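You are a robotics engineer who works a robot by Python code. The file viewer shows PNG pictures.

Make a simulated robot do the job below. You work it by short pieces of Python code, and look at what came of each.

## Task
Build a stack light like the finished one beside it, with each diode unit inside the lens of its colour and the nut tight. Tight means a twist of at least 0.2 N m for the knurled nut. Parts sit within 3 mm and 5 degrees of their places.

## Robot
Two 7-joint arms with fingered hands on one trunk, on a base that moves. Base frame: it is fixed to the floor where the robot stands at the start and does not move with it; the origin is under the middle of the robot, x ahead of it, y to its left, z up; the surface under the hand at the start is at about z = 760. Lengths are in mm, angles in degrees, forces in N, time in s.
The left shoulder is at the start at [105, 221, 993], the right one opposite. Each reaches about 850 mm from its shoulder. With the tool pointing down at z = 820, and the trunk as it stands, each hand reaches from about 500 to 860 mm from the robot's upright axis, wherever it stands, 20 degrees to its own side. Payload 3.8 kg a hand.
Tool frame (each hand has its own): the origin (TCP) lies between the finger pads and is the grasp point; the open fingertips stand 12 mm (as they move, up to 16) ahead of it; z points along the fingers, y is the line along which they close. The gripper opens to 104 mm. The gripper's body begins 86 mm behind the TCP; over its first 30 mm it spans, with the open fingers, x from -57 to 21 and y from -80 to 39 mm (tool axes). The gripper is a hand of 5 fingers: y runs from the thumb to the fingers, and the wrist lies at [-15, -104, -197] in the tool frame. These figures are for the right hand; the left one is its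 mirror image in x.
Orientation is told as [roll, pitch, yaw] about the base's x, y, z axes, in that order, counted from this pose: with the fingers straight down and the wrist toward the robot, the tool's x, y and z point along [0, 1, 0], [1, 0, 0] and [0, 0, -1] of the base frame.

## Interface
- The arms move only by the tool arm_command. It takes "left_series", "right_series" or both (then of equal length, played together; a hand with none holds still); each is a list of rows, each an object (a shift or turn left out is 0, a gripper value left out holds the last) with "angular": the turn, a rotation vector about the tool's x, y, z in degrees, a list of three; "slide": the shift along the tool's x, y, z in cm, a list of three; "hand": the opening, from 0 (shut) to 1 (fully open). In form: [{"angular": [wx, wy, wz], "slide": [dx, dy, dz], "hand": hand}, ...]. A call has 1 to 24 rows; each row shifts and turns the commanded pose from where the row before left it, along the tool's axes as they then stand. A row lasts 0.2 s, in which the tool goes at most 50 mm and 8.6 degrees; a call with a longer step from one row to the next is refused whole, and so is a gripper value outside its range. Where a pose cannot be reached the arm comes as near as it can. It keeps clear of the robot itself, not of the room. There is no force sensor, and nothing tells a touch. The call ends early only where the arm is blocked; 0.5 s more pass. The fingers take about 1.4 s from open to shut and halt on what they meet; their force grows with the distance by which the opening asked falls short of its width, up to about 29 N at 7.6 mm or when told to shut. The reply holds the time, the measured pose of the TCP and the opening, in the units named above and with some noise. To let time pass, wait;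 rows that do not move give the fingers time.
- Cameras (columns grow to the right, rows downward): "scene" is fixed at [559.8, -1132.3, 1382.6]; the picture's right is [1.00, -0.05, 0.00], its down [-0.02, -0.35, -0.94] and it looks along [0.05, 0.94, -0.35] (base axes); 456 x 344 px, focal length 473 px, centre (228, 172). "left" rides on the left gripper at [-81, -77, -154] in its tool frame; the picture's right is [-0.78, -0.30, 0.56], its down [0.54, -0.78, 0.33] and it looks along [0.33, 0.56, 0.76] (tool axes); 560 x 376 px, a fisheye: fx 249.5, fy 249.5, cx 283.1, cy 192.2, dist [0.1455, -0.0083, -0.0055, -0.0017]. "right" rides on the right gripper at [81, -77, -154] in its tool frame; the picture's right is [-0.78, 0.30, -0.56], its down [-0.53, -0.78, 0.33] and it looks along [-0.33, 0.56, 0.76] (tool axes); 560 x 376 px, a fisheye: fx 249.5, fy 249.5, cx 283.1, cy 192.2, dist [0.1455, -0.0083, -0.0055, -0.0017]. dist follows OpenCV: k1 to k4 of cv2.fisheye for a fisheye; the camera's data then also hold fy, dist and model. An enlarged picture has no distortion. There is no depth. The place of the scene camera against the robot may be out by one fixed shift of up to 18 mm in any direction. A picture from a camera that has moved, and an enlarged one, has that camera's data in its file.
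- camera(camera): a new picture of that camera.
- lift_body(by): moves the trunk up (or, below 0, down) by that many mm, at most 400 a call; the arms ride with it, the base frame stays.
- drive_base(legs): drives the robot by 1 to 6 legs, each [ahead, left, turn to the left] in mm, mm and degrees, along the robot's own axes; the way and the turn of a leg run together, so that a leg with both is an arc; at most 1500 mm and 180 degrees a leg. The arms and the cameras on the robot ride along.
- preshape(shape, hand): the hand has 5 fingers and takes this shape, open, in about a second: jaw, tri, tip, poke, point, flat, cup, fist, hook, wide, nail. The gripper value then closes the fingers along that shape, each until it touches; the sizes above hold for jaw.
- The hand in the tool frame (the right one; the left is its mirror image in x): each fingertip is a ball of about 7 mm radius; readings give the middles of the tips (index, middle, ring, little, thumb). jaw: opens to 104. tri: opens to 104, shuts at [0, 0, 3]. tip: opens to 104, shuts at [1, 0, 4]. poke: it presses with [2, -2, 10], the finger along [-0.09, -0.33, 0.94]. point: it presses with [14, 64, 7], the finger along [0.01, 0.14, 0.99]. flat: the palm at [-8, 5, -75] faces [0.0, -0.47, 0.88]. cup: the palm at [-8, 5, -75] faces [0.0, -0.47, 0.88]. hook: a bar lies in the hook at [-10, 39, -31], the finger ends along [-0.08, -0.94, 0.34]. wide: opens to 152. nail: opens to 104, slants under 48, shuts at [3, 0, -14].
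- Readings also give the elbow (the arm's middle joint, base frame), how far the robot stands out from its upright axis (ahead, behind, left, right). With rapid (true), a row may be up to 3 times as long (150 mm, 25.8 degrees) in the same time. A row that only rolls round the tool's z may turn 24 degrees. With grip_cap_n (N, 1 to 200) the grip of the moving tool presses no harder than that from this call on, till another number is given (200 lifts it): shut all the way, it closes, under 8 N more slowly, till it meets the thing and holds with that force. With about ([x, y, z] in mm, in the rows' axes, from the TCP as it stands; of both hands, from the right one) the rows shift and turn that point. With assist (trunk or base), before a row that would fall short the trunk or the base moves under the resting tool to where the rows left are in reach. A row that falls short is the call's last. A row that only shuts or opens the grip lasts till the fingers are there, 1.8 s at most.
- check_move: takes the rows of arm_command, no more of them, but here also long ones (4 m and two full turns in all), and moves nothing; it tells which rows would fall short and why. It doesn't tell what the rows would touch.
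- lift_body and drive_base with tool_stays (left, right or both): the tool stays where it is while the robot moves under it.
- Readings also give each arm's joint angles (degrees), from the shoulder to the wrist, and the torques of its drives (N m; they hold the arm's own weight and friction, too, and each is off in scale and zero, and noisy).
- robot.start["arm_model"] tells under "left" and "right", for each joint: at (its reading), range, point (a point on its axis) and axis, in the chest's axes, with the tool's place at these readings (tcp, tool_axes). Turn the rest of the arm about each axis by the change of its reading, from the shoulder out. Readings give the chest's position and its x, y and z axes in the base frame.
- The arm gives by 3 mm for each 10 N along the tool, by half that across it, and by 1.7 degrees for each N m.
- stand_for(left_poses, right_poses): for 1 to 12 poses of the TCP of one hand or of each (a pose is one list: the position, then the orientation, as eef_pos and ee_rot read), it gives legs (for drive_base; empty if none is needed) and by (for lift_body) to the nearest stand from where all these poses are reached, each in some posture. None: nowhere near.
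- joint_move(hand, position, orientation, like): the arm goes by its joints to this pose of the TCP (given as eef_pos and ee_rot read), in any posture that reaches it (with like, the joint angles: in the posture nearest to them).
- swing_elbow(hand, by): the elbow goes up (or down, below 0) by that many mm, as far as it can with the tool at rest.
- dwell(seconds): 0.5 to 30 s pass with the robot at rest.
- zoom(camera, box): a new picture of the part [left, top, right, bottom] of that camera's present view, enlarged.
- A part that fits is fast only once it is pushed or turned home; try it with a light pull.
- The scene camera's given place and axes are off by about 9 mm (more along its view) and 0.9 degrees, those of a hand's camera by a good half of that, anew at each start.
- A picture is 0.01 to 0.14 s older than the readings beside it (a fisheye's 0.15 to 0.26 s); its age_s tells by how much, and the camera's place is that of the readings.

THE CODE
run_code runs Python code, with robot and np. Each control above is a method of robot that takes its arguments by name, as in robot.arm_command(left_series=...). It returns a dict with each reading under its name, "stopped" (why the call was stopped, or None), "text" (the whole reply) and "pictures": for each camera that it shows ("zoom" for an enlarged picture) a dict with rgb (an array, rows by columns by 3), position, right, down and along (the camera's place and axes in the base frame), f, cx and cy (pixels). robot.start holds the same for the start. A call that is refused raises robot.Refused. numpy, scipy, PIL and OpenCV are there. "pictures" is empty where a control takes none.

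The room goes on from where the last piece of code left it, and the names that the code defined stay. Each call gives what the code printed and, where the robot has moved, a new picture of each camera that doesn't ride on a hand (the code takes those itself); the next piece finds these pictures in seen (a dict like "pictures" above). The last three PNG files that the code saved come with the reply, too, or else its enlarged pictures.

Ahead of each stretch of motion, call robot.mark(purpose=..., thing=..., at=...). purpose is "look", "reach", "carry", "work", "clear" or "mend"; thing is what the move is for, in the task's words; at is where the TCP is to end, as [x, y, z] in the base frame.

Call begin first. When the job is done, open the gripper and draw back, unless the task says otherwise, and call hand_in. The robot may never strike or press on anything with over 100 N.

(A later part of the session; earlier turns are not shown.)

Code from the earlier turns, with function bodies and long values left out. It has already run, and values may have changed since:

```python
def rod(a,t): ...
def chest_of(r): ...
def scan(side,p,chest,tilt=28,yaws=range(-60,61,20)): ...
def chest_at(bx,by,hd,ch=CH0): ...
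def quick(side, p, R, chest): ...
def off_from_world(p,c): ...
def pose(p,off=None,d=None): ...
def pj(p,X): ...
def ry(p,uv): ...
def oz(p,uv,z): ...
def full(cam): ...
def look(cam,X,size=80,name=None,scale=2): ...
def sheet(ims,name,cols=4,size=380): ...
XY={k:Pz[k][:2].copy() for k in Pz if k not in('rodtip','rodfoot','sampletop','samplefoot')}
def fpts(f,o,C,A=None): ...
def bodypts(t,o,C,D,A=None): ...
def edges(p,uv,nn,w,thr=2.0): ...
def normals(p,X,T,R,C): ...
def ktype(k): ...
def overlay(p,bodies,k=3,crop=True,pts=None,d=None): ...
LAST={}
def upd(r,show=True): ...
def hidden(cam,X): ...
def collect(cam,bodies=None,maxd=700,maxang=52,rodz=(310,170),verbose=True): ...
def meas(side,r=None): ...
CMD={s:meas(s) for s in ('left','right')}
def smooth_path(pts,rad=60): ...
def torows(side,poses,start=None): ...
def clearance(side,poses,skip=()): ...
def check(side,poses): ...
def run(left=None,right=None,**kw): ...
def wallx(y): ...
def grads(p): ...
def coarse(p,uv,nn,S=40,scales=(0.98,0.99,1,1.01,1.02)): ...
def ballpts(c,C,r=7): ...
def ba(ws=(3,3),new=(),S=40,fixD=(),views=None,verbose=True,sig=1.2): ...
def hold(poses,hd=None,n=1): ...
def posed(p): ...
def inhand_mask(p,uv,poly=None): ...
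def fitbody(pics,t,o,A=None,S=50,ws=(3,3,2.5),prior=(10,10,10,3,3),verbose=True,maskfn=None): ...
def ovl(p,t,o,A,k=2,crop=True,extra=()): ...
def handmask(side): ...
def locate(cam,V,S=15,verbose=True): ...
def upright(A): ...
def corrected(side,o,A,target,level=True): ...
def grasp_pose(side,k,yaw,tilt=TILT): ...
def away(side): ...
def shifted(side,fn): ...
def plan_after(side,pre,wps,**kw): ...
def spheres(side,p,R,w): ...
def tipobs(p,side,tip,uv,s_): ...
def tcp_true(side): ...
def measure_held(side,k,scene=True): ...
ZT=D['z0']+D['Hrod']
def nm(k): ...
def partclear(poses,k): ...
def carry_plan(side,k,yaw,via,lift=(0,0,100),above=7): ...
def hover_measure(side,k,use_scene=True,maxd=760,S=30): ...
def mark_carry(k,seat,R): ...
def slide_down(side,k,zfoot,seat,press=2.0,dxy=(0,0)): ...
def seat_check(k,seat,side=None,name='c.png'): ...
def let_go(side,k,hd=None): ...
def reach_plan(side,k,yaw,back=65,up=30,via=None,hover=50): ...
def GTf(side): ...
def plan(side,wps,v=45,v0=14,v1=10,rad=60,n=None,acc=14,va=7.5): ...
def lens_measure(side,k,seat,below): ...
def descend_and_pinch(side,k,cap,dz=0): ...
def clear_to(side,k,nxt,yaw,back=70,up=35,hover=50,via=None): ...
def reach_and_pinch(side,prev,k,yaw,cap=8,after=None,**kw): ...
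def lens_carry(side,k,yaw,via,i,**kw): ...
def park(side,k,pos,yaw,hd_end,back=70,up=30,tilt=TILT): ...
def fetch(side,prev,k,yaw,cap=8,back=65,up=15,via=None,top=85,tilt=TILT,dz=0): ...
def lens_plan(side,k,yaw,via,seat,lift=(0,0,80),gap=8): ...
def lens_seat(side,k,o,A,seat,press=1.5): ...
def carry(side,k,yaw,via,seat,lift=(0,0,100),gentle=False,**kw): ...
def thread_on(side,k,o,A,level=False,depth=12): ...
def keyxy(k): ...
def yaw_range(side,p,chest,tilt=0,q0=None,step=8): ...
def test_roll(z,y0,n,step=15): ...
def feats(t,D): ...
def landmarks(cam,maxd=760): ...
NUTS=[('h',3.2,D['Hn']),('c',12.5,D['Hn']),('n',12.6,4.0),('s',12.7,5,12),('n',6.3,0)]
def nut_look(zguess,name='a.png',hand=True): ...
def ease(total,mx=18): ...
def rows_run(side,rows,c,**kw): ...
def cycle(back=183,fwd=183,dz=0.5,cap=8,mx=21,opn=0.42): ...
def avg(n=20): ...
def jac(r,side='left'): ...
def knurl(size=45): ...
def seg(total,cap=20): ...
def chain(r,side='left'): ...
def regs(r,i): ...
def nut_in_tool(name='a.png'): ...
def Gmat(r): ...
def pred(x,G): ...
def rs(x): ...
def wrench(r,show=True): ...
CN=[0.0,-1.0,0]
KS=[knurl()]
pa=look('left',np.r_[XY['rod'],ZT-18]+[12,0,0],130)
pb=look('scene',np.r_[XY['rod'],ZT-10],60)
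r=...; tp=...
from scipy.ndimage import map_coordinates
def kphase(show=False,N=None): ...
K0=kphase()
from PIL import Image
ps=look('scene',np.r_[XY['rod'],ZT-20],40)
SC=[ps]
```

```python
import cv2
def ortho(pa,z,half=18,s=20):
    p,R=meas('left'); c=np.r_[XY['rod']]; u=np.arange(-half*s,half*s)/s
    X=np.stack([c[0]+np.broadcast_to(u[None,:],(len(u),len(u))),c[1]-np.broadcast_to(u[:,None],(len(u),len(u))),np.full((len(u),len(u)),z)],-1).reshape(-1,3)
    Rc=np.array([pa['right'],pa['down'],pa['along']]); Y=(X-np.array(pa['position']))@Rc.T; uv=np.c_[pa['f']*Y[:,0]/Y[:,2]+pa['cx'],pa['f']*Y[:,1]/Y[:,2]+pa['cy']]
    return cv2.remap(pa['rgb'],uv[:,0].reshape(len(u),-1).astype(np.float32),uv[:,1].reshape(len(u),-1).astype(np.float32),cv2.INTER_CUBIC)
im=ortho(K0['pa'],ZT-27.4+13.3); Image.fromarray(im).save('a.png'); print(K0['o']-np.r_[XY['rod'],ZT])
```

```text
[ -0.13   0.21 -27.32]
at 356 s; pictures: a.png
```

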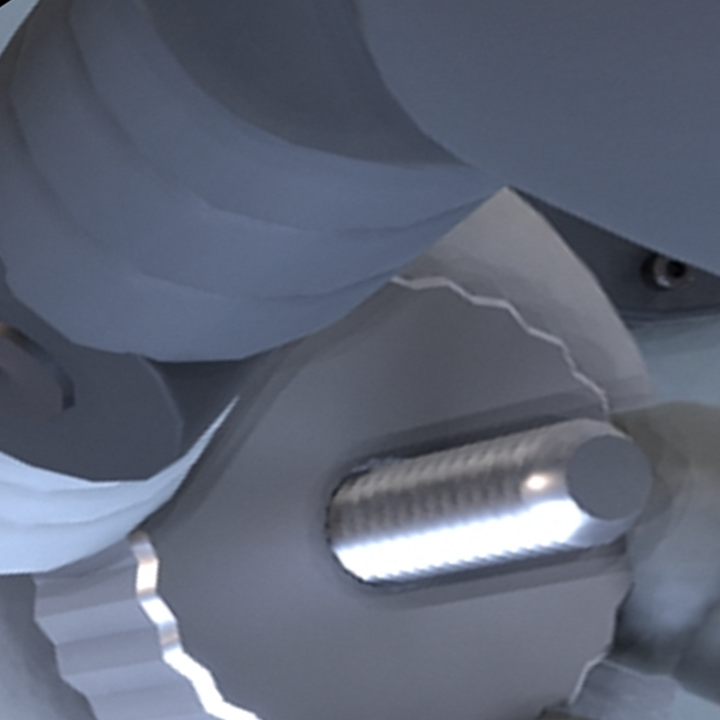

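```python
KS=KS[-1:]
r=seg(20); w=wrench(r); print(r['left_fingertips'])
SC.append(look('scene',np.r_[XY['rod'],ZT-20],40))
sheet(KS+[s['rgb'][110:230,150:310] for s in SC],'b.png',2,650)
```

```text
t=357.3 at [ 573.5  193.7 1068.2] off [-0.25  1.03  2.32] rot [-0.26  0.18  0.3 ] yaw -52.7 open 15.1 tips [-8.3, 13.1, 3.7] [-1.8, -18.0, 3.4] torques [12.71, -3.46, 6.65, -2.2, -0.09, 1.39, 0.05]
t=357.3 yaw   -52.7 F [-0.5  2.9 -0.1] twist 0.11 +- 0.05  res [ 0.84 -1.51  0.04  0.32 -0.03  0.54 -0.09]
[[-8.3, 13.1, 3.7], [9.4, 13.9, 3.7], [24.9, -4.1, -65.8], [37.6, -6.1, -70.8], [-1.8, -18.0, 3.4]]
at 357 s; pictures: scene, b.png
```

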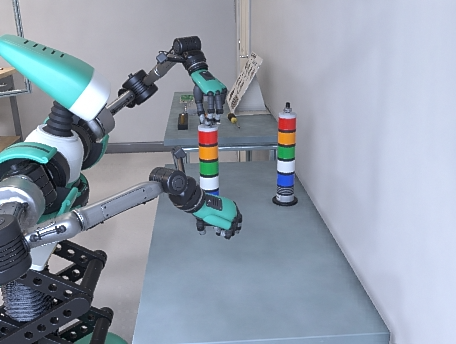

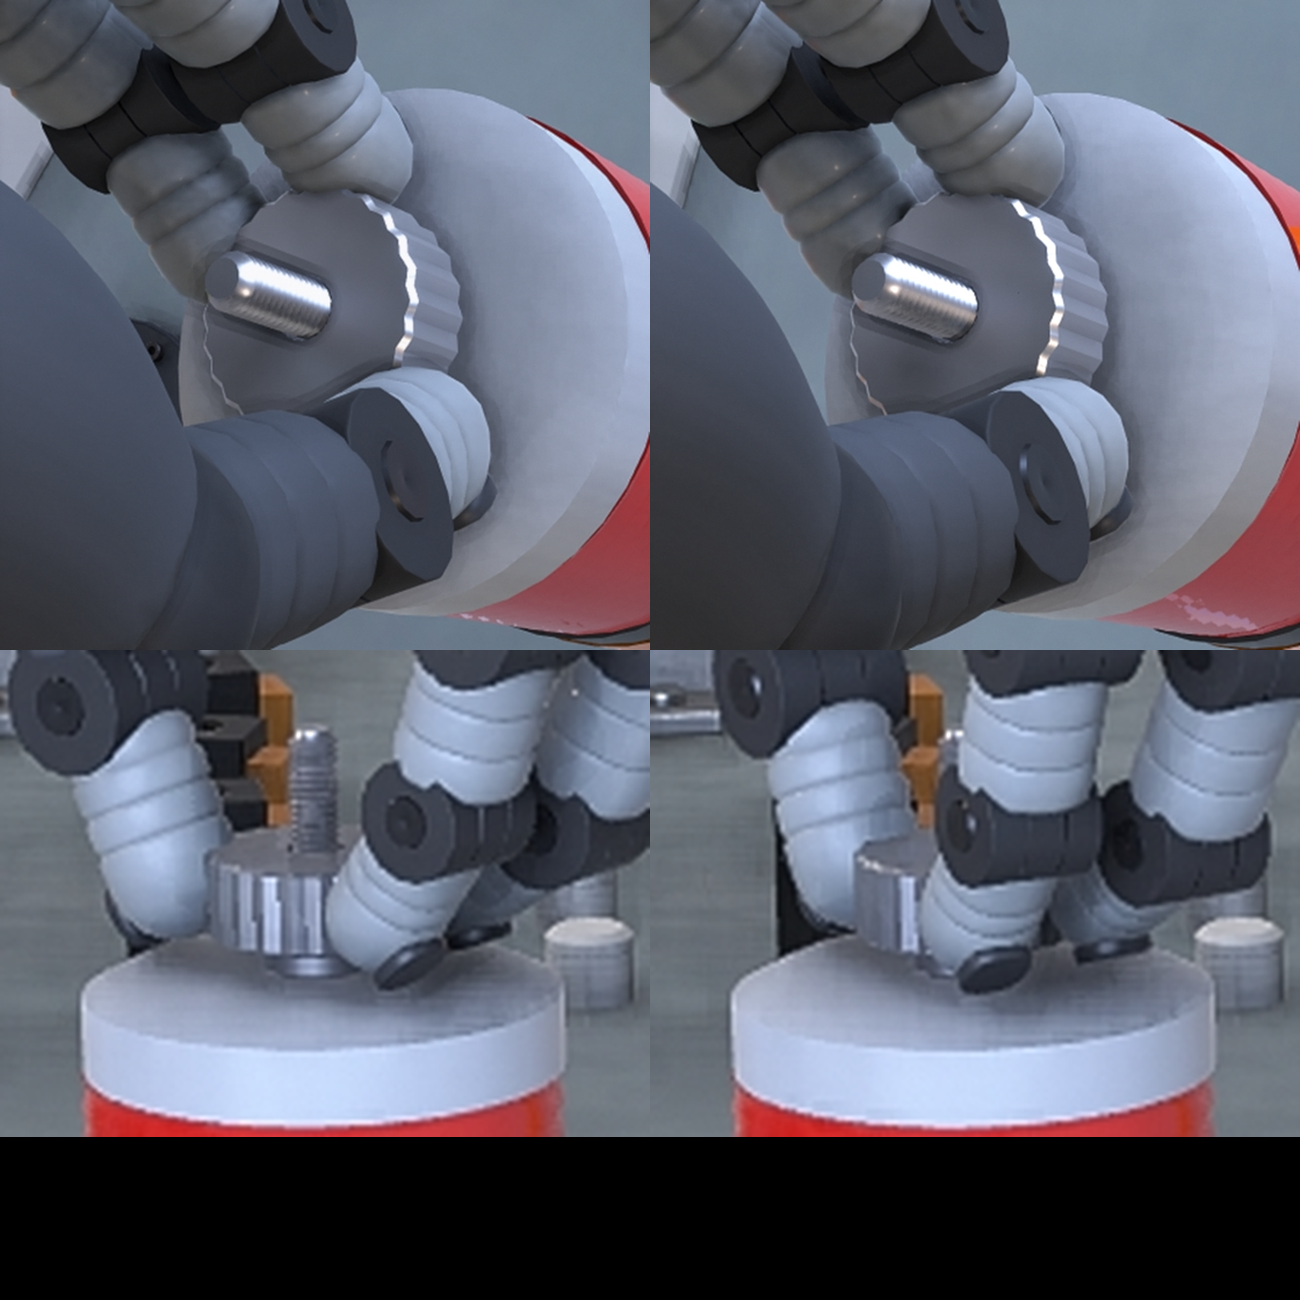

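```python
r=seg(22); w=wrench(r); print(r['left_fingertips'])
sheet([k[90:290,150:420] if False else k for k in KS[-2:]],'b.png',2,750)
```

```text
t=358.4 at [ 573.3  192.2 1067. ] off [-0.11 -0.3   1.12] rot [-0.14 -0.25  0.4 ] yaw -74.6 open 15.1 tips [-8.3, 13.1, 3.7] [-1.2, -17.7, 2.9] torques [12.43, -2.21, 6.67, -2.36, 0.02, 1.5, -0.03]
t=358.4 yaw   -74.6 F [ 2.6  2.8 -0. ] twist 0.18 +- 0.05  res [-0.47 -0.66 -0.08 -0.67 -0.25  0.69 -0.17]
[[-8.3, 13.1, 3.7], [9.4, 13.9, 3.7], [24.9, -4.1, -65.8], [37.6, -6.1, -70.8], [-1.2, -17.7, 2.9]]
at 358 s; pictures: scene, b.png
```

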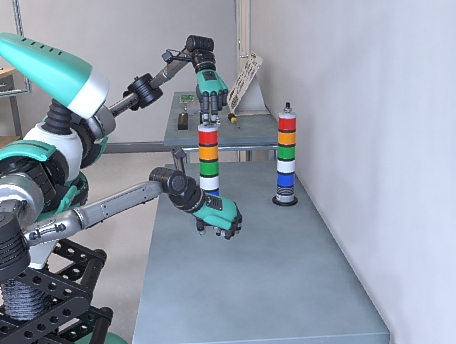

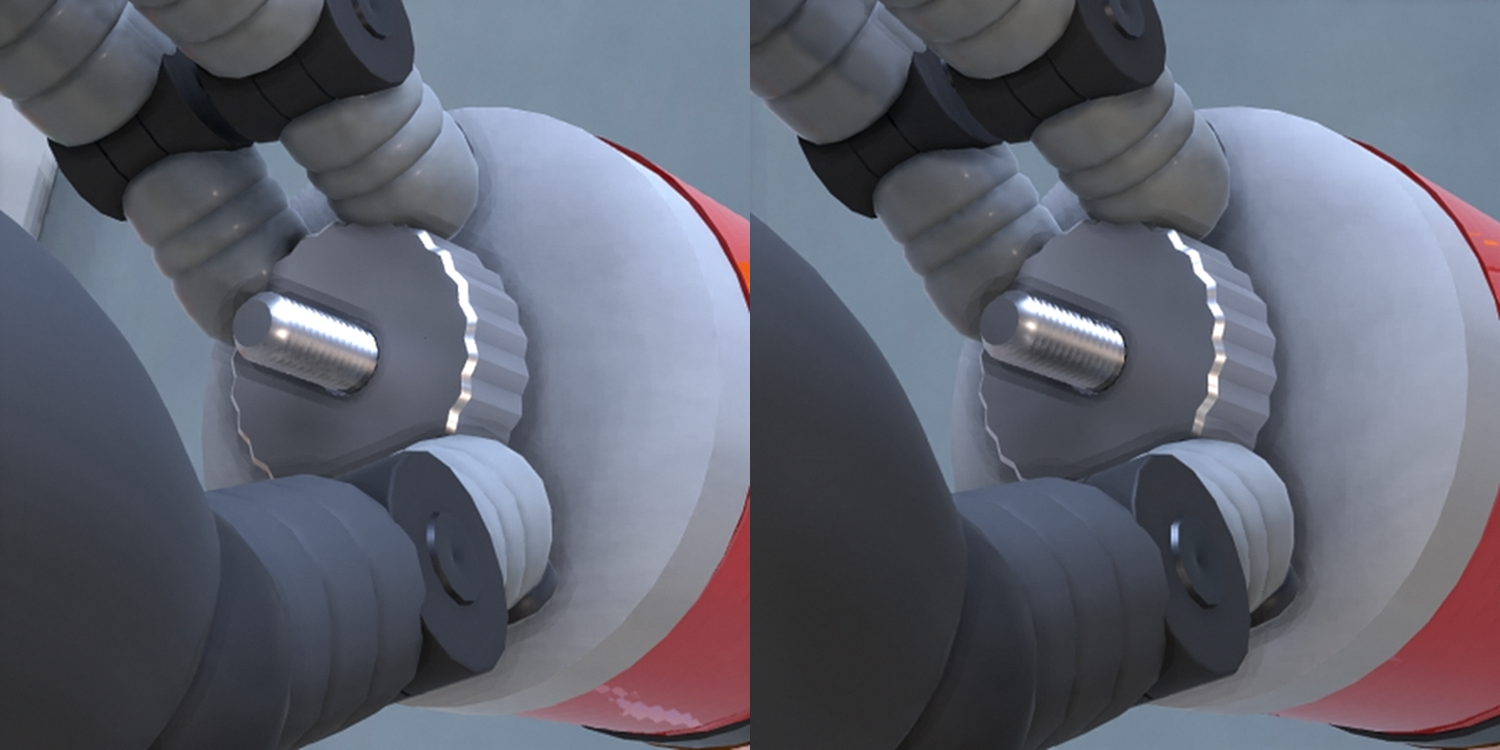

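```python
print(KS[-1].shape)
ref=KS[-1]; S_=750/ref.shape[1]
Image.fromarray(cv2.resize(ref,None,fx=3,fy=3,interpolation=cv2.INTER_CUBIC)).save('a.png')
ks2=knurl(); print(np.abs(ks2.astype(float)-ref).mean())
```

```text
(560, 560, 3)
8.97424213435374
at 358 s; pictures: a.png
```

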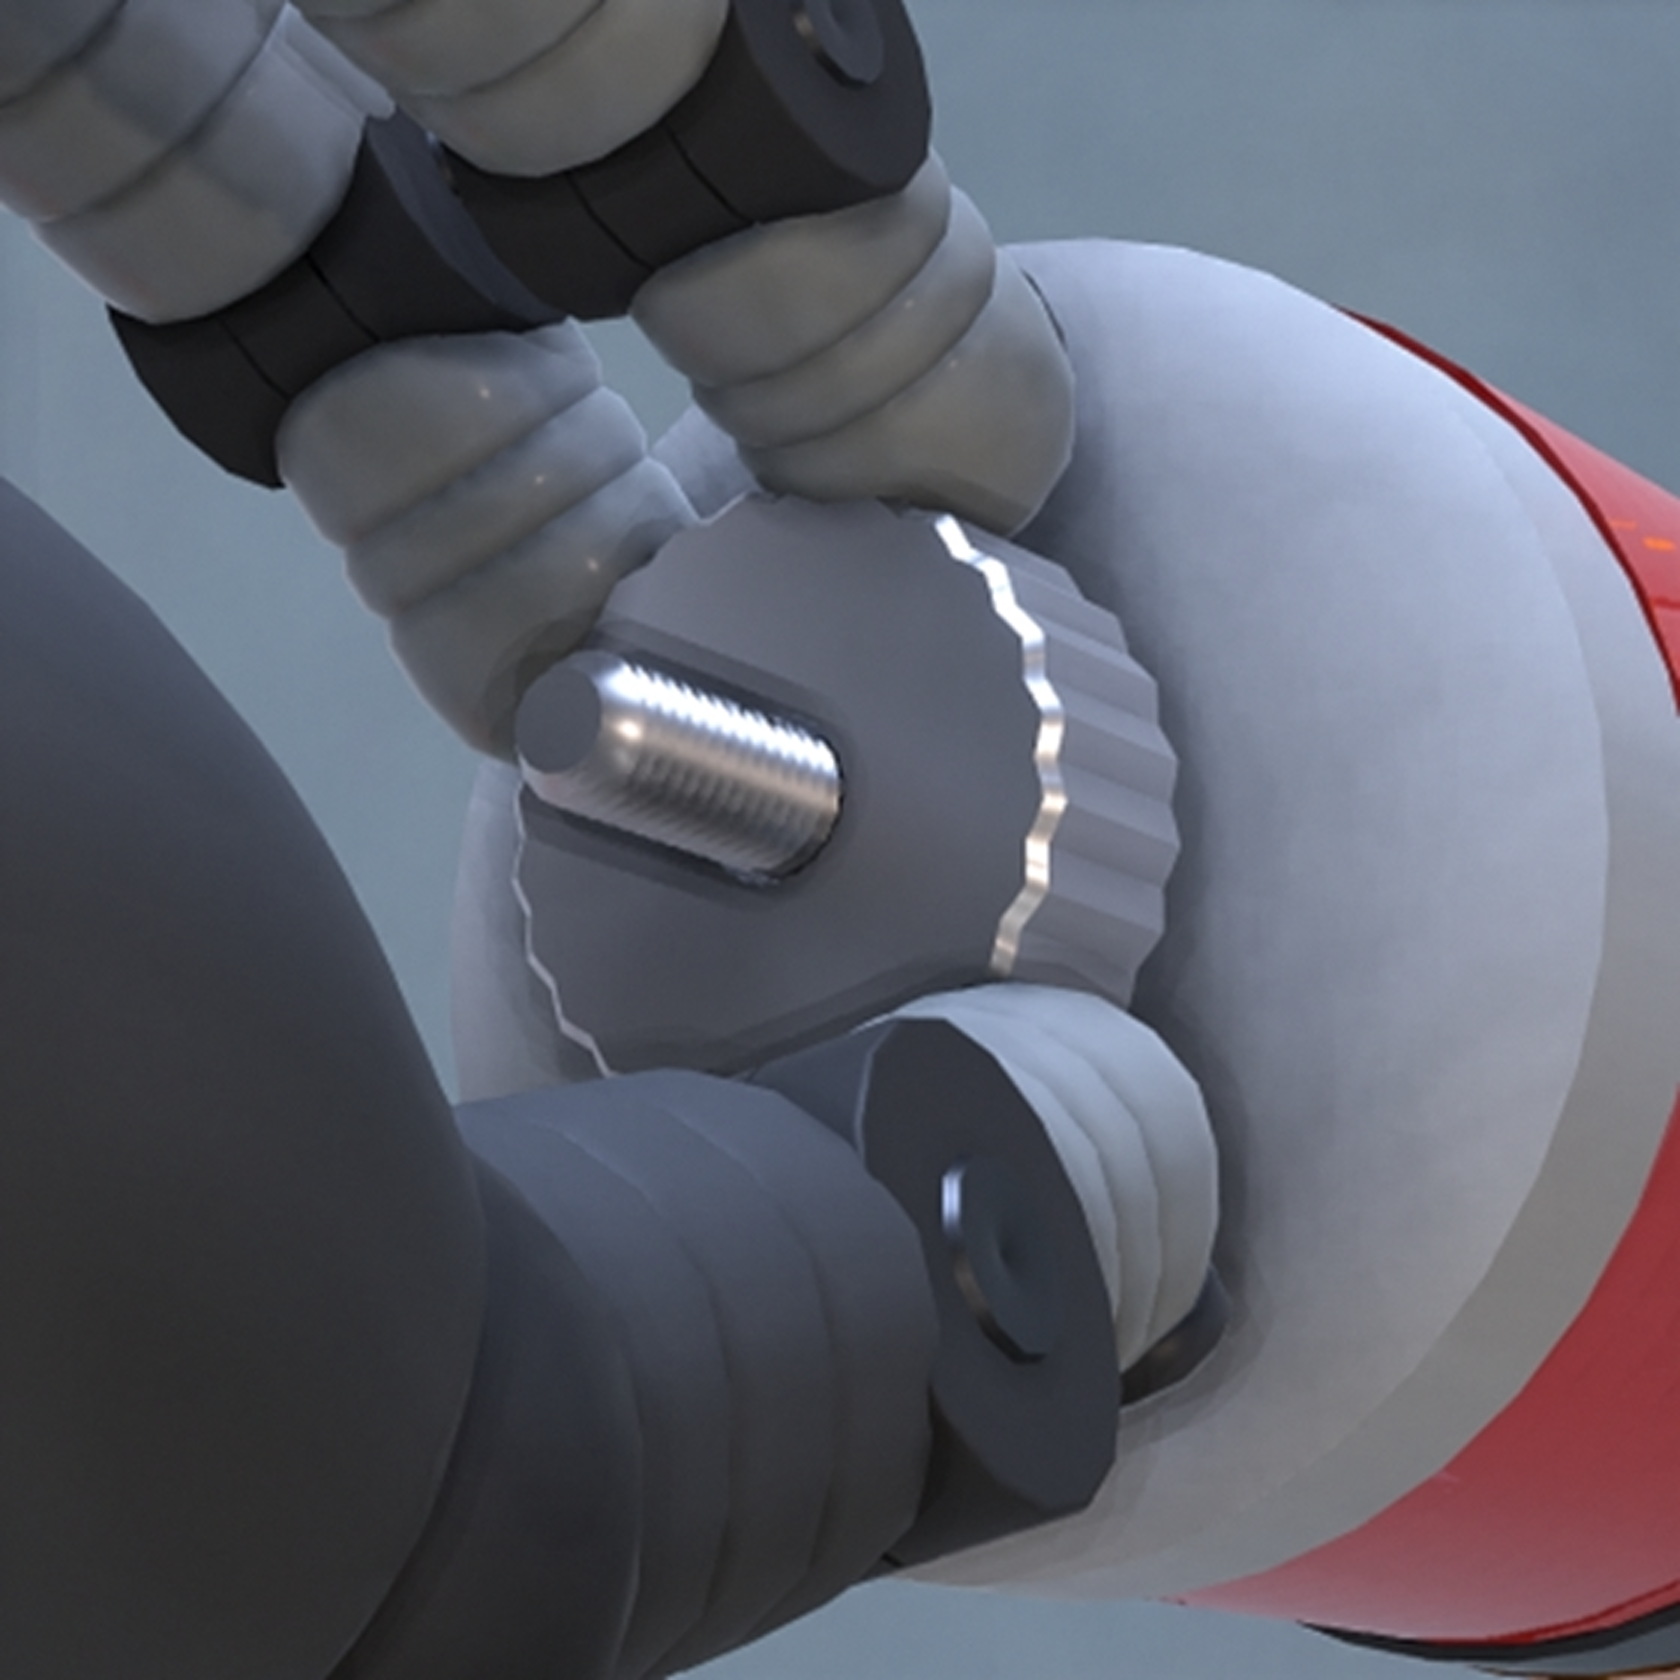

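```python
from scipy.ndimage import gaussian_filter
tipT=cv2.cvtColor(ref,cv2.COLOR_RGB2GRAY)[218:262,168:204].astype(np.float32)
PK=np.array([505,570,637,715,800,885,965])/3.
def tooth(im):
    g=gaussian_filter(im.astype(float).mean(2),0.8)
    m=cv2.matchTemplate(cv2.cvtColor(im,cv2.COLOR_RGB2GRAY).astype(np.float32)[180:300,130:250],tipT,cv2.TM_CCOEFF_NORMED); _,sc,_,(bx,by)=cv2.minMaxLoc(m); du,dv=bx+130-168,by+180-218
    ys=np.arange(186,300); x0=np.polyval(np.polyfit([173,190,212,238,267,295,322],[314,328,340,347,349,343,332],3),ys); xs=[]
    for y,x in zip(ys,x0):
        a=int(x+du-10); row=g[y+dv,a:a+21]; w=np.clip(row-(row.min()+0.6*(row.max()-row.min())),0,None); xs.append(a+(w*np.arange(21)).sum()/w.sum())
    ang=np.interp(ys,PK,np.arange(7)*15.); ph=np.radians(ang*24); X=np.c_[np.cos(ph),np.sin(ph),np.vander((ys-240)/60,4)]
    c=np.linalg.lstsq(X,np.array(xs),rcond=None)[0]
    return np.degrees(np.arctan2(c[1],c[0]))/24,np.hypot(c[0],c[1]),(du,dv,round(sc,2))
for k in KS: print(tooth(k))
def step(a,cap):
    rows=[{'angular':[0,0,float(a*x)]} for x in (0.5,0.5)]
    r=rows_run('left',rows,CN,grip_cap_n=cap); KS.append(knurl()); w=wrench(r); print('   tooth',tooth(KS[-1]),r['left_fingertips']); return w
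w=step(6,29)
w=step(6,29)
sheet(KS[-3:],'b.png',3,550)
```

```text
(np.float64(-6.615556792727916), np.float64(1.7487635016363974), (6, 4, 0.73))
(np.float64(-1.4673678741514549), np.float64(1.5788059722895695), (2, 2, 0.89))
(np.float64(-0.15035111383943742), np.float64(1.6292374488397994), (0, 0, 1.0))
t=359.1 at [ 572.9  192.6 1066.8] off [-0.41  0.12  0.92] rot [-0.17 -0.23  0.6 ] yaw -80.4 open 13.8 tips [-9.8, 13.3, 3.3] [-1.2, -17.7, 2.9] torques [12.96, -3.07, 7.09, -2.22, 0.11, 1.84, -0.11]
t=359.1 yaw   -80.4 F [ 3.6  4.  -0.8] twist 0.25 +- 0.05  res [-0.25 -1.63  0.35 -0.76 -0.24  1.05 -0.25]
   tooth (np.float64(-0.3695411491077256), np.float64(1.621047167807101), (-4, -3, 0.89)) [[-9.8, 13.3, 3.3], [10.0, 13.7, 3.9], [24.9, -4.1, -65.8], [37.6, -6.1, -70.8], [-1.2, -17.7, 2.9]]
t=359.8 at [ 572.5  192.7 1069. ] off [-0.7   0.23  3.12] rot [-0.39 -0.12  0.6 ] yaw -86.4 open 13.8 tips [-9.8, 13.3, 3.3] [-1.2, -17.2, 2.8] torques [13.49, -2.77, 7.01, -2.18, 0.22, 1.62, -0.15]
t=359.8 yaw   -86.4 F [ 3.8  2.7 -1.1] twist 0.29 +- 0.05  res [-0.04 -1.44  0.3  -0.95 -0.21  0.86 -0.29]
   tooth (np.float64(-0.905698954473495), np.float64(1.5804166167227183), (-3, -2, 0.77)) [[-9.8, 13.3, 3.3], [10.0, 13.7, 3.9], [24.9, -4.1, -65.8], [37.6, -6.1, -70.8], [-1.2, -17.2, 2.8]]
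at 360 s; pictures: scene, b.png
```

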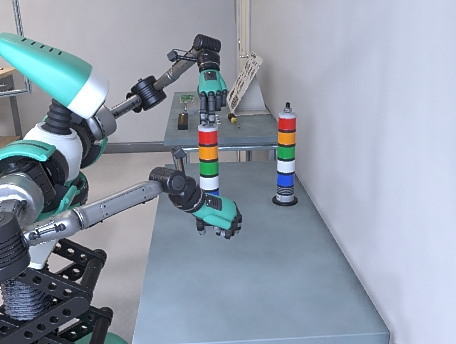

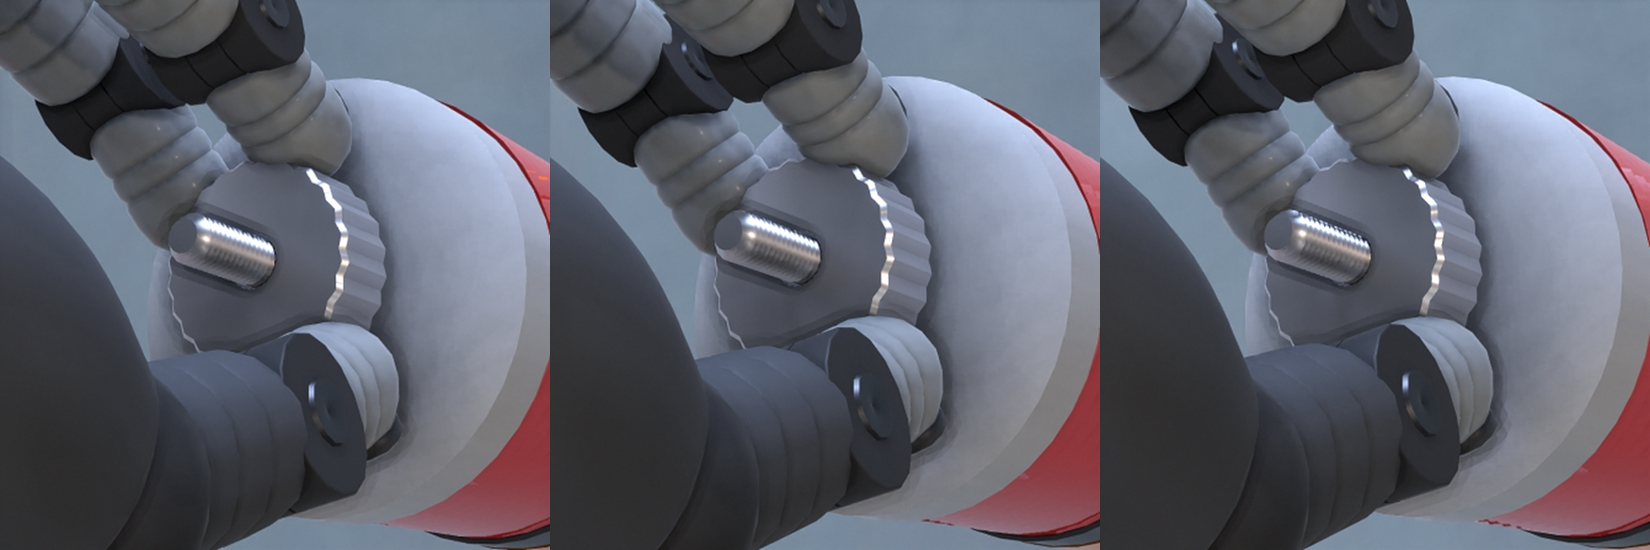

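```python
for i in range(3):
    w=step(10,29)
    if w[5]>0.42 or np.linalg.norm(w[:3])>9: break
sheet(KS[-3:],'b.png',3,550)
```

```text
t=361.2 at [ 572.8  192.3 1067.8] off [-0.23 -0.18  1.92] rot [-0.32 -0.16  0.5 ] yaw -96.5 open 15.0 tips [-8.3, 13.2, 2.9] [0.3, -17.3, 2.8] torques [14.95, -2.41, 6.47, -1.81, -0.04, 1.56, -0.1]
t=361.2 yaw   -96.5 F [ 4.7  1.7 -0.7] twist 0.09 +- 0.05  res [ 0.94 -1.18 -0.15 -0.72 -0.59  0.87 -0.24]
   tooth (np.float64(-0.7567609825725693), np.float64(1.4718692212121305), (-11, -1, 0.69)) [[-8.3, 13.2, 2.9], [10.0, 13.7, 3.9], [24.9, -4.1, -65.8], [37.6, -6.1, -70.8], [0.3, -17.3, 2.8]]
t=362.2 at [ 572.7  192.7 1067.9] off [-0.16  0.19  2.02] rot [-0.28 -0.23  0.2 ] yaw -106.8 open 14.8 tips [-8.3, 13.2, 2.9] [0.3, -17.3, 2.8] torques [15.45, -1.98, 7.0, -1.68, 0.14, 2.25, -0.25]
t=362.2 yaw  -106.8 F [ 7.5  2.2 -2.4] twist 0.17 +- 0.05  res [ 0.9  -0.97  0.56 -0.95 -0.49  1.62 -0.39]
   tooth (np.float64(-3.826550559089832), np.float64(1.5165707673306255), (-6, 6, 0.75)) [[-8.3, 13.2, 2.9], [10.0, 13.7, 3.9], [24.9, -4.1, -65.8], [37.6, -6.1, -70.8], [0.3, -17.3, 2.8]]
t=363.0 at [ 571.8  195.1 1068. ] off [-0.9   2.52  2.12] rot [-0.27 -0.09  0.5 ] yaw -116.5 open 14.8 tips [-8.3, 13.2, 2.9] [0.3, -17.3, 2.8] torques [14.61, -2.92, 6.86, -0.8, 0.69, 1.78, -0.21]
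t=363.0 yaw  -116.5 F [ 5.7  2.4 -1.1] twist 0.24 +- 0.05  res [-0.41 -2.1   0.63 -0.4  -0.    1.24 -0.35]
   tooth (np.float64(-4.04391867949083), np.float64(1.6737765728878427), (-4, 4, 0.81)) [[-8.3, 13.2, 2.9], [10.0, 13.7, 3.9], [24.9, -4.1, -65.8], [37.6, -6.1, -70.8], [0.3, -17.3, 2.8]]
at 363 s; pictures: scene, b.png
```

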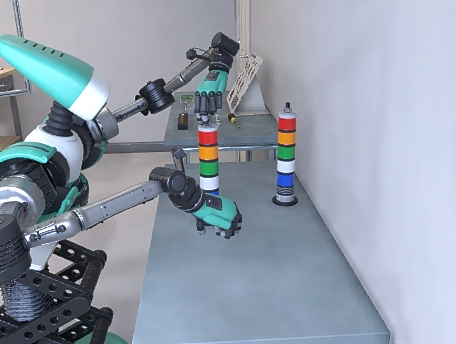

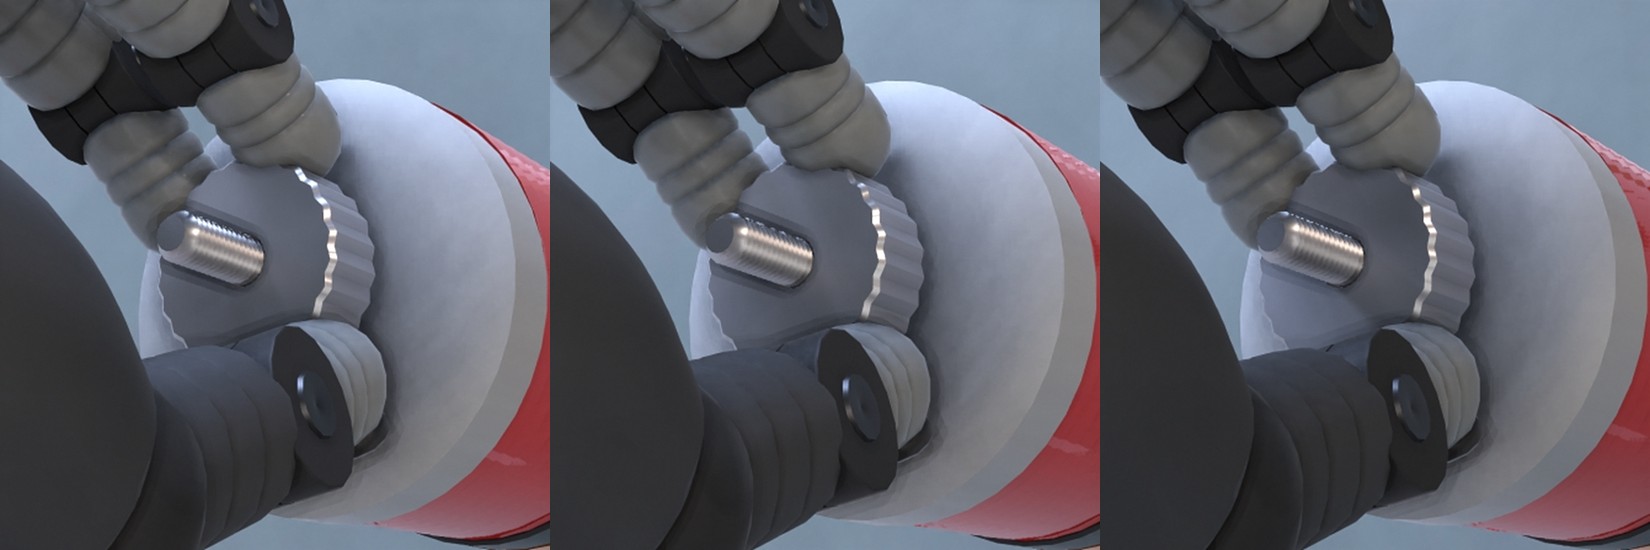

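```python
r=rows_run('left',[{'hand':0.45}],CN,grip_cap_n=29); wrench(r); print(r['left_fingertips']); KS.append(knurl()); print(tooth(KS[-1]))
for i in range(3): o2,A2=nut_look(ZT-27.6,hand=False)
pa=look('scene',np.r_[XY['rod'],ZT-22],40); pb=look('scene',np.r_[823.1,315.2,ZT-22],40)
sheet([pa['rgb'][110:240,150:310],pb['rgb'][110:240,150:310]],'b.png',2,800)
```

```text
t=364.7 at [ 573.5  192.1 1068.4] off [ 0.8  -0.48  2.52] rot [-0.05 -0.09  0.2 ] yaw -116.8 open 46.8 tips [-7.5, 29.1, 4.4] [-0.2, -32.6, 2.8] torques [15.14, -0.47, 6.21, -0.58, 0.69, 0.49, 0.18]
t=364.7 yaw  -116.8 F [-0.1 -0.3 -0.1] twist -0.04 +- 0.05  res [ 0.04  0.3  -0.05 -0.15 -0.01 -0.02  0.04]
[[-7.5, 29.1, 4.4], [9.0, 30.0, 4.1], [25.1, -6.6, -56.5], [37.3, -7.6, -63.3], [-0.2, -32.6, 2.8]]
(np.float64(-4.985964017101931), np.float64(1.5446219405547996), (18, 9, 0.76))
nut foot vs tip [  0.07   0.   -31.41] lean [ 0.87 -3.23]
nut foot vs tip [  0.26  -0.   -31.08] lean [-2.02 -0.74]
nut foot vs tip [  0.14  -0.   -31.47] lean [ 0.56 -2.85]
at 365 s; pictures: scene, a.png, b.png
```

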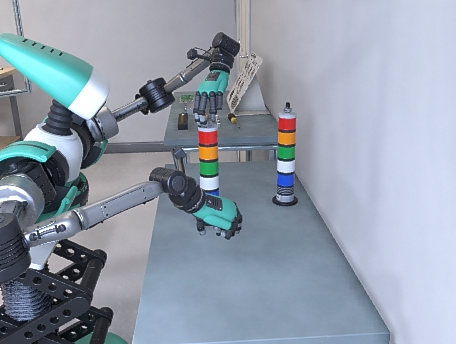

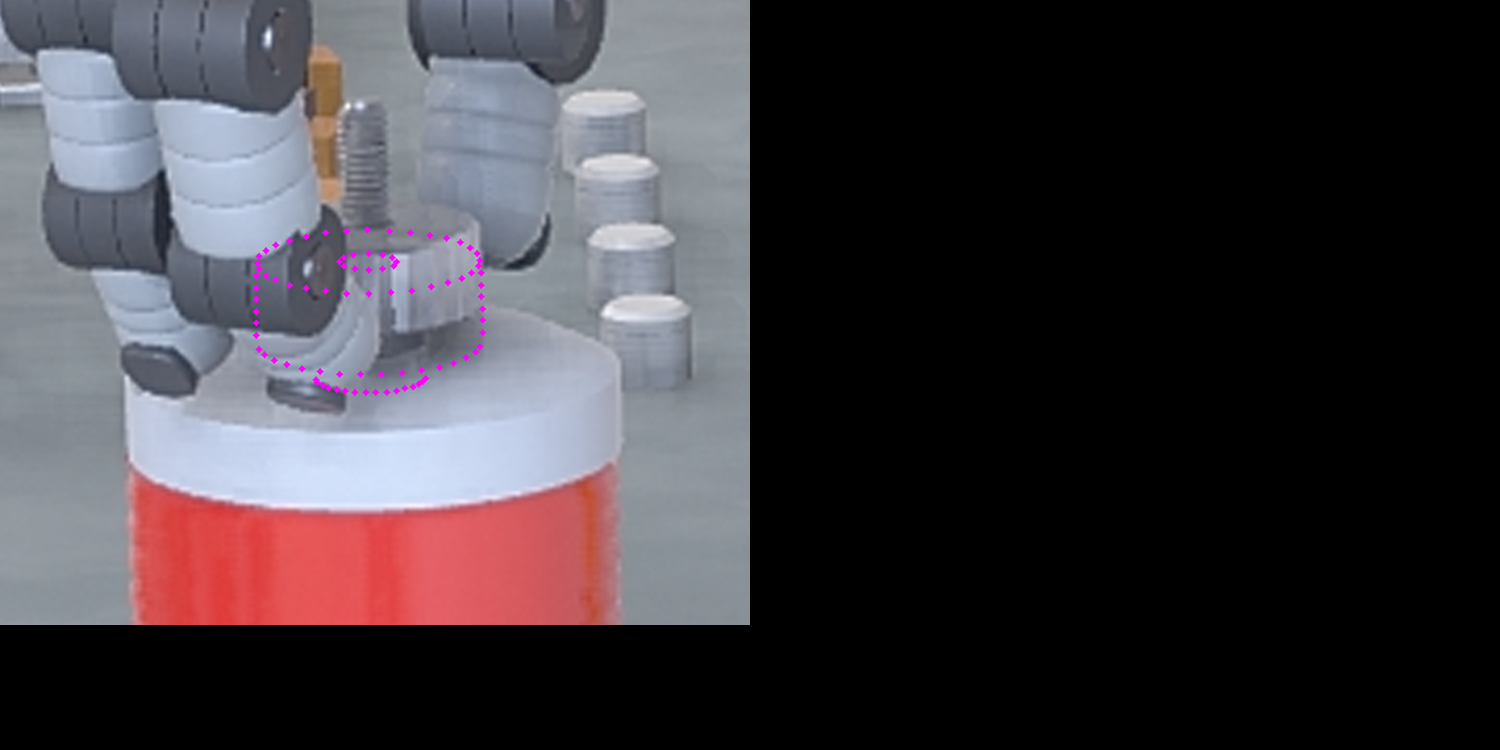

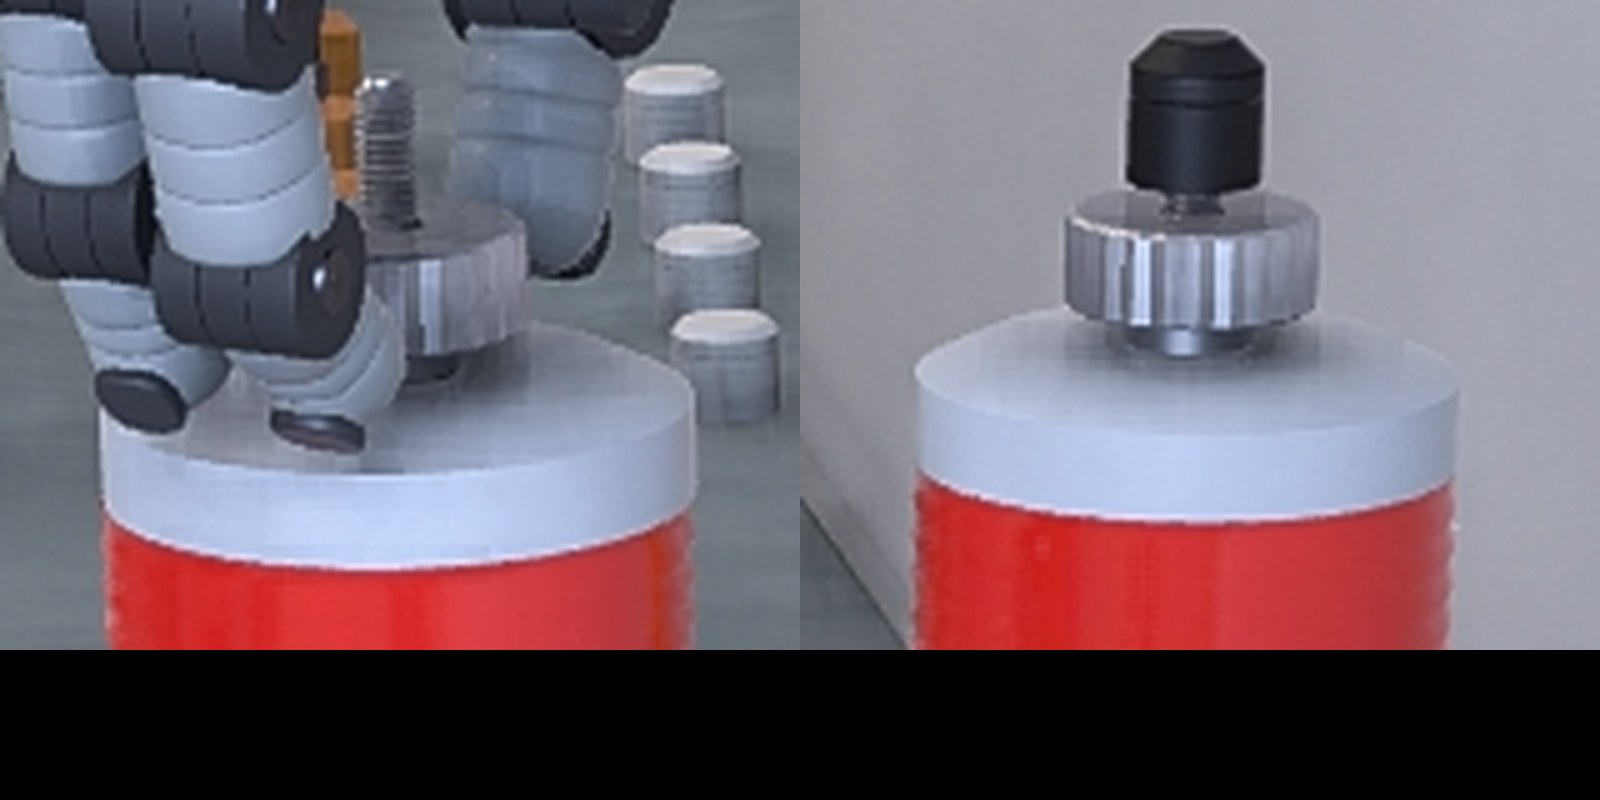

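```python
b=ease(-150,21)
r=rows_run('left',[{'angular':[0,0,float(a)]} for a in b],CN,grip_cap_n=29); wrench(r); print(r['left_fingertips']); KS=[knurl()]; print(tooth(KS[-1]))
for i in range(2): o2,A2=nut_look(ZT-27.5,hand=False)
c=nut_in_tool('b.png')
```

```text
t=367.2 at [ 574.   192.4 1069.2] off [ 0.01 -1.61  3.32] rot [0.03 0.14 0.3 ] yaw 33.3 open 46.8 tips [-7.5, 29.1, 4.4] [-0.2, -32.6, 2.8] torques [12.19, -0.65, 5.06, -3.24, -0.86, -0.01, 0.09]
t=367.2 yaw    33.3 F [0.2 0.3 0.9] twist 0.03 +- 0.05  res [ 0.65 -0.57 -0.58  0.61 -0.12 -0.08 -0.05]
[[-7.5, 29.1, 4.4], [9.0, 30.0, 4.1], [25.4, -7.1, -54.7], [36.6, -8.4, -62.3], [-0.2, -32.6, 2.8]]
(np.float64(4.039966215764731), np.float64(1.1959235922528575), (-3, 28, 0.48))
nut foot vs tip [ -0.06  -0.   -27.51] lean [-0.75 -0.59]
nut foot vs tip [ -0.04  -0.   -27.5 ] lean [-0.81 -0.66]
locate left ['sample', 'sample', 'flange', 'top'] [ 0.2   0.57  1.71 -0.24 -0.06 -0.21] sd [0.23 0.2  0.16] med 0.4
rod axis at the knurl in the tool [ 2.97 -0.86  5.5 ] tcp true [ 576.38  191.8  1069.28] cmd [ 573.99  194.01 1065.88]
nut in the tool [ 1.09 -0.57  5.37] world [  1.27  -1.42 -27.37]
at 367 s; pictures: scene, a.png, b.png
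```

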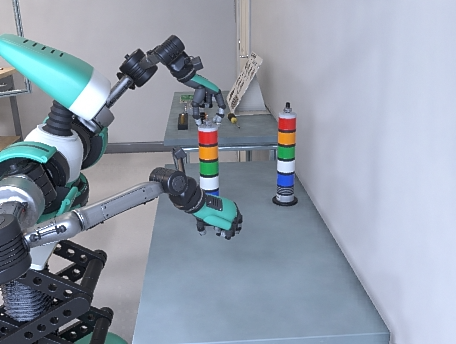

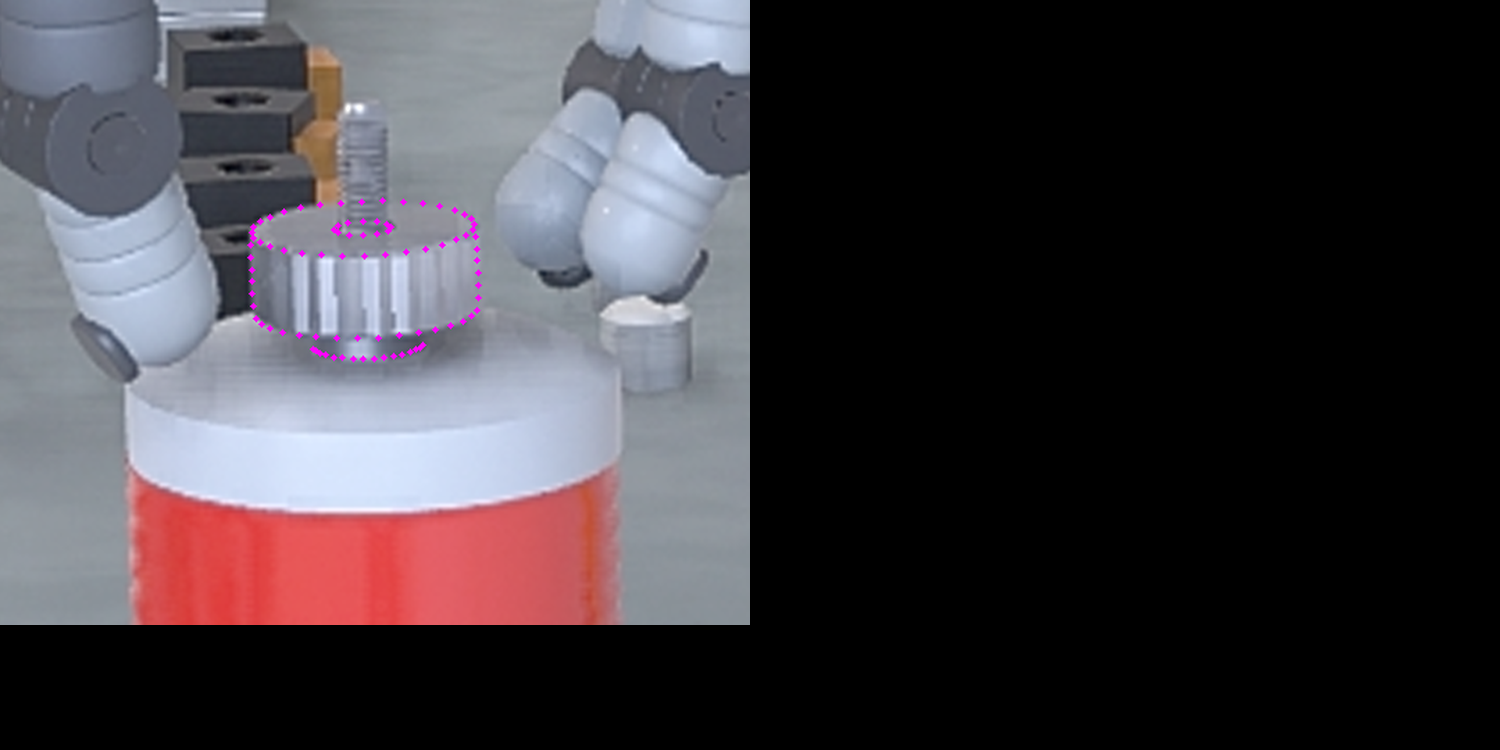

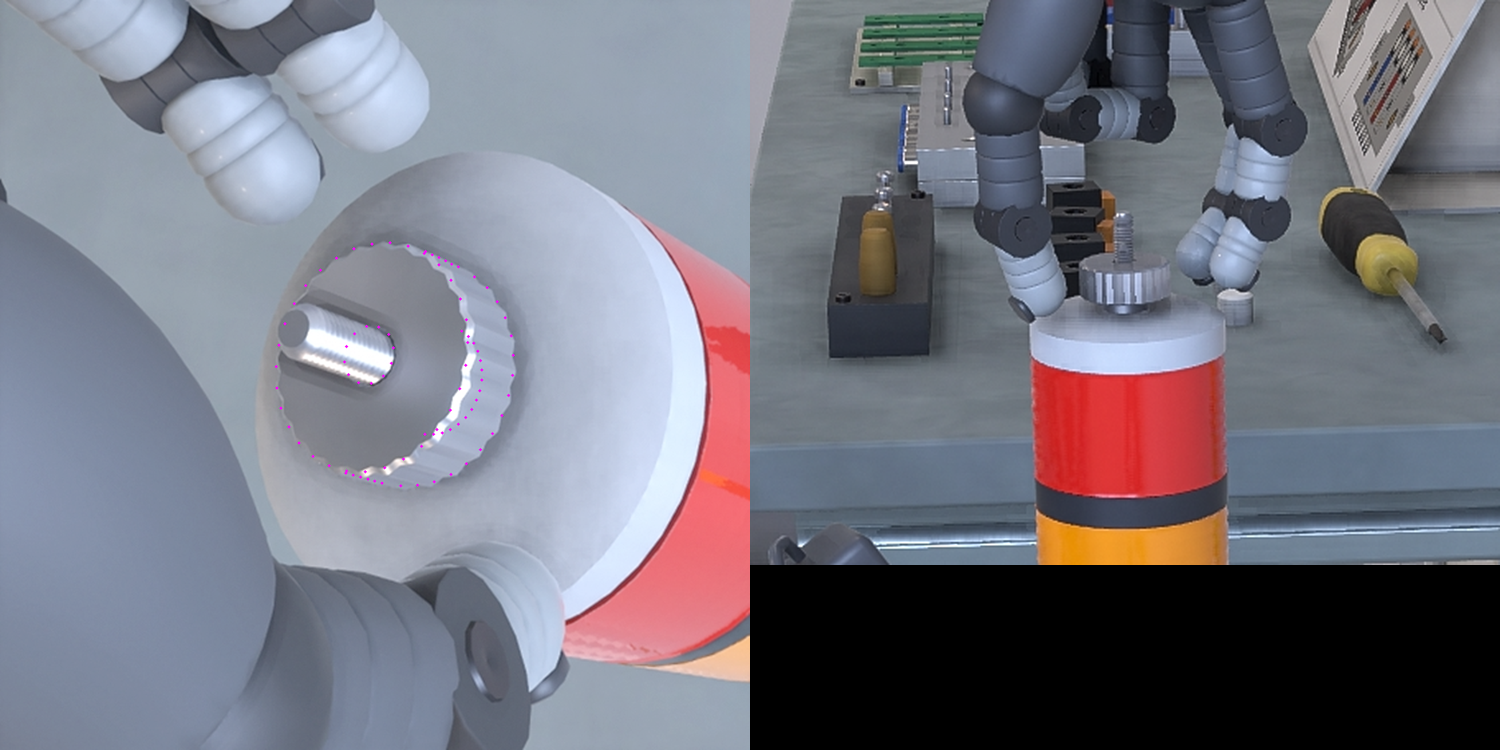

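```python
r=rows_run('left',[{'slide':[0,0,0.08],'hand':0.33},{'hand':0.0}],CN,grip_cap_n=29); wrench(r); print(r['left_fingertips']); KS=[knurl()]; print(tooth(KS[-1]))
def step(a,cap):
    rows=[{'angular':[0,0,float(a*x)]} for x in ((0.5,0.5) if a<15 else (0.3,0.4,0.3))]
    r=rows_run('left',rows,CN,grip_cap_n=cap); KS.append(knurl()); w=wrench(r); print('   tooth',tooth(KS[-1]),r['left_fingertips']); return w
tp=np.array(r['left_fingertips'])
if abs(tp[0,1]-tp[1,1])<4:
    for i in range(2):
        w=step(22,29)
        if w[5]>0.42 or np.linalg.norm(w[:3])>9 or abs(LAST['left_fingertips'][4][0])>5: break
sheet(KS[-3:],'b.png',3,550)
```

```text
t=369.8 at [ 575.   195.  1068.8] off [1.01 0.99 3.72] rot [0.11 0.19 0.5 ] yaw 33.5 open 14.8 tips [-9.2, 12.3, 4.0] [-1.0, -18.4, 1.6] torques [12.03, -2.32, 6.3, -3.48, -0.11, 0.72, 0.12]
t=369.8 yaw    33.5 F [-2.5 -3.4  0.1] twist 0.05 +- 0.05  res [ 0.49 -2.19  0.67  0.36  0.64  0.64 -0.02]
[[-9.2, 12.3, 4.0], [4.5, 13.5, 4.2], [24.8, -6.5, -61.9], [36.7, -6.8, -68.3], [-1.0, -18.4, 1.6]]
(np.float64(-3.4074489699486006), np.float64(2.842138180019045), (-7, -38, 0.5))
t=370.8 at [ 574.   194.  1068.1] off [-0.13  0.34  3.02] rot [-0.25  0.26  0.3 ] yaw 11.3 open 15.0 tips [-8.4, 12.7, 3.3] [-6.6, -18.7, 2.5] torques [10.68, -1.91, 6.61, -2.38, 0.11, 0.66, 0.06]
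t=370.8 yaw    11.3 F [-1.8 -3.5  0.9] twist 0.15 +- 0.05  res [-0.46 -0.92  0.72  1.34  0.86  0.34 -0.08]
   tooth (np.float64(7.073572052664697), np.float64(3.291432726510329), (-2, 38, 0.56)) [[-8.4, 12.7, 3.3], [11.1, 11.2, 2.4], [24.8, -4.7, -65.4], [36.7, -5.3, -69.7], [-6.6, -18.7, 2.5]]
at 371 s; pictures: scene, b.png
```

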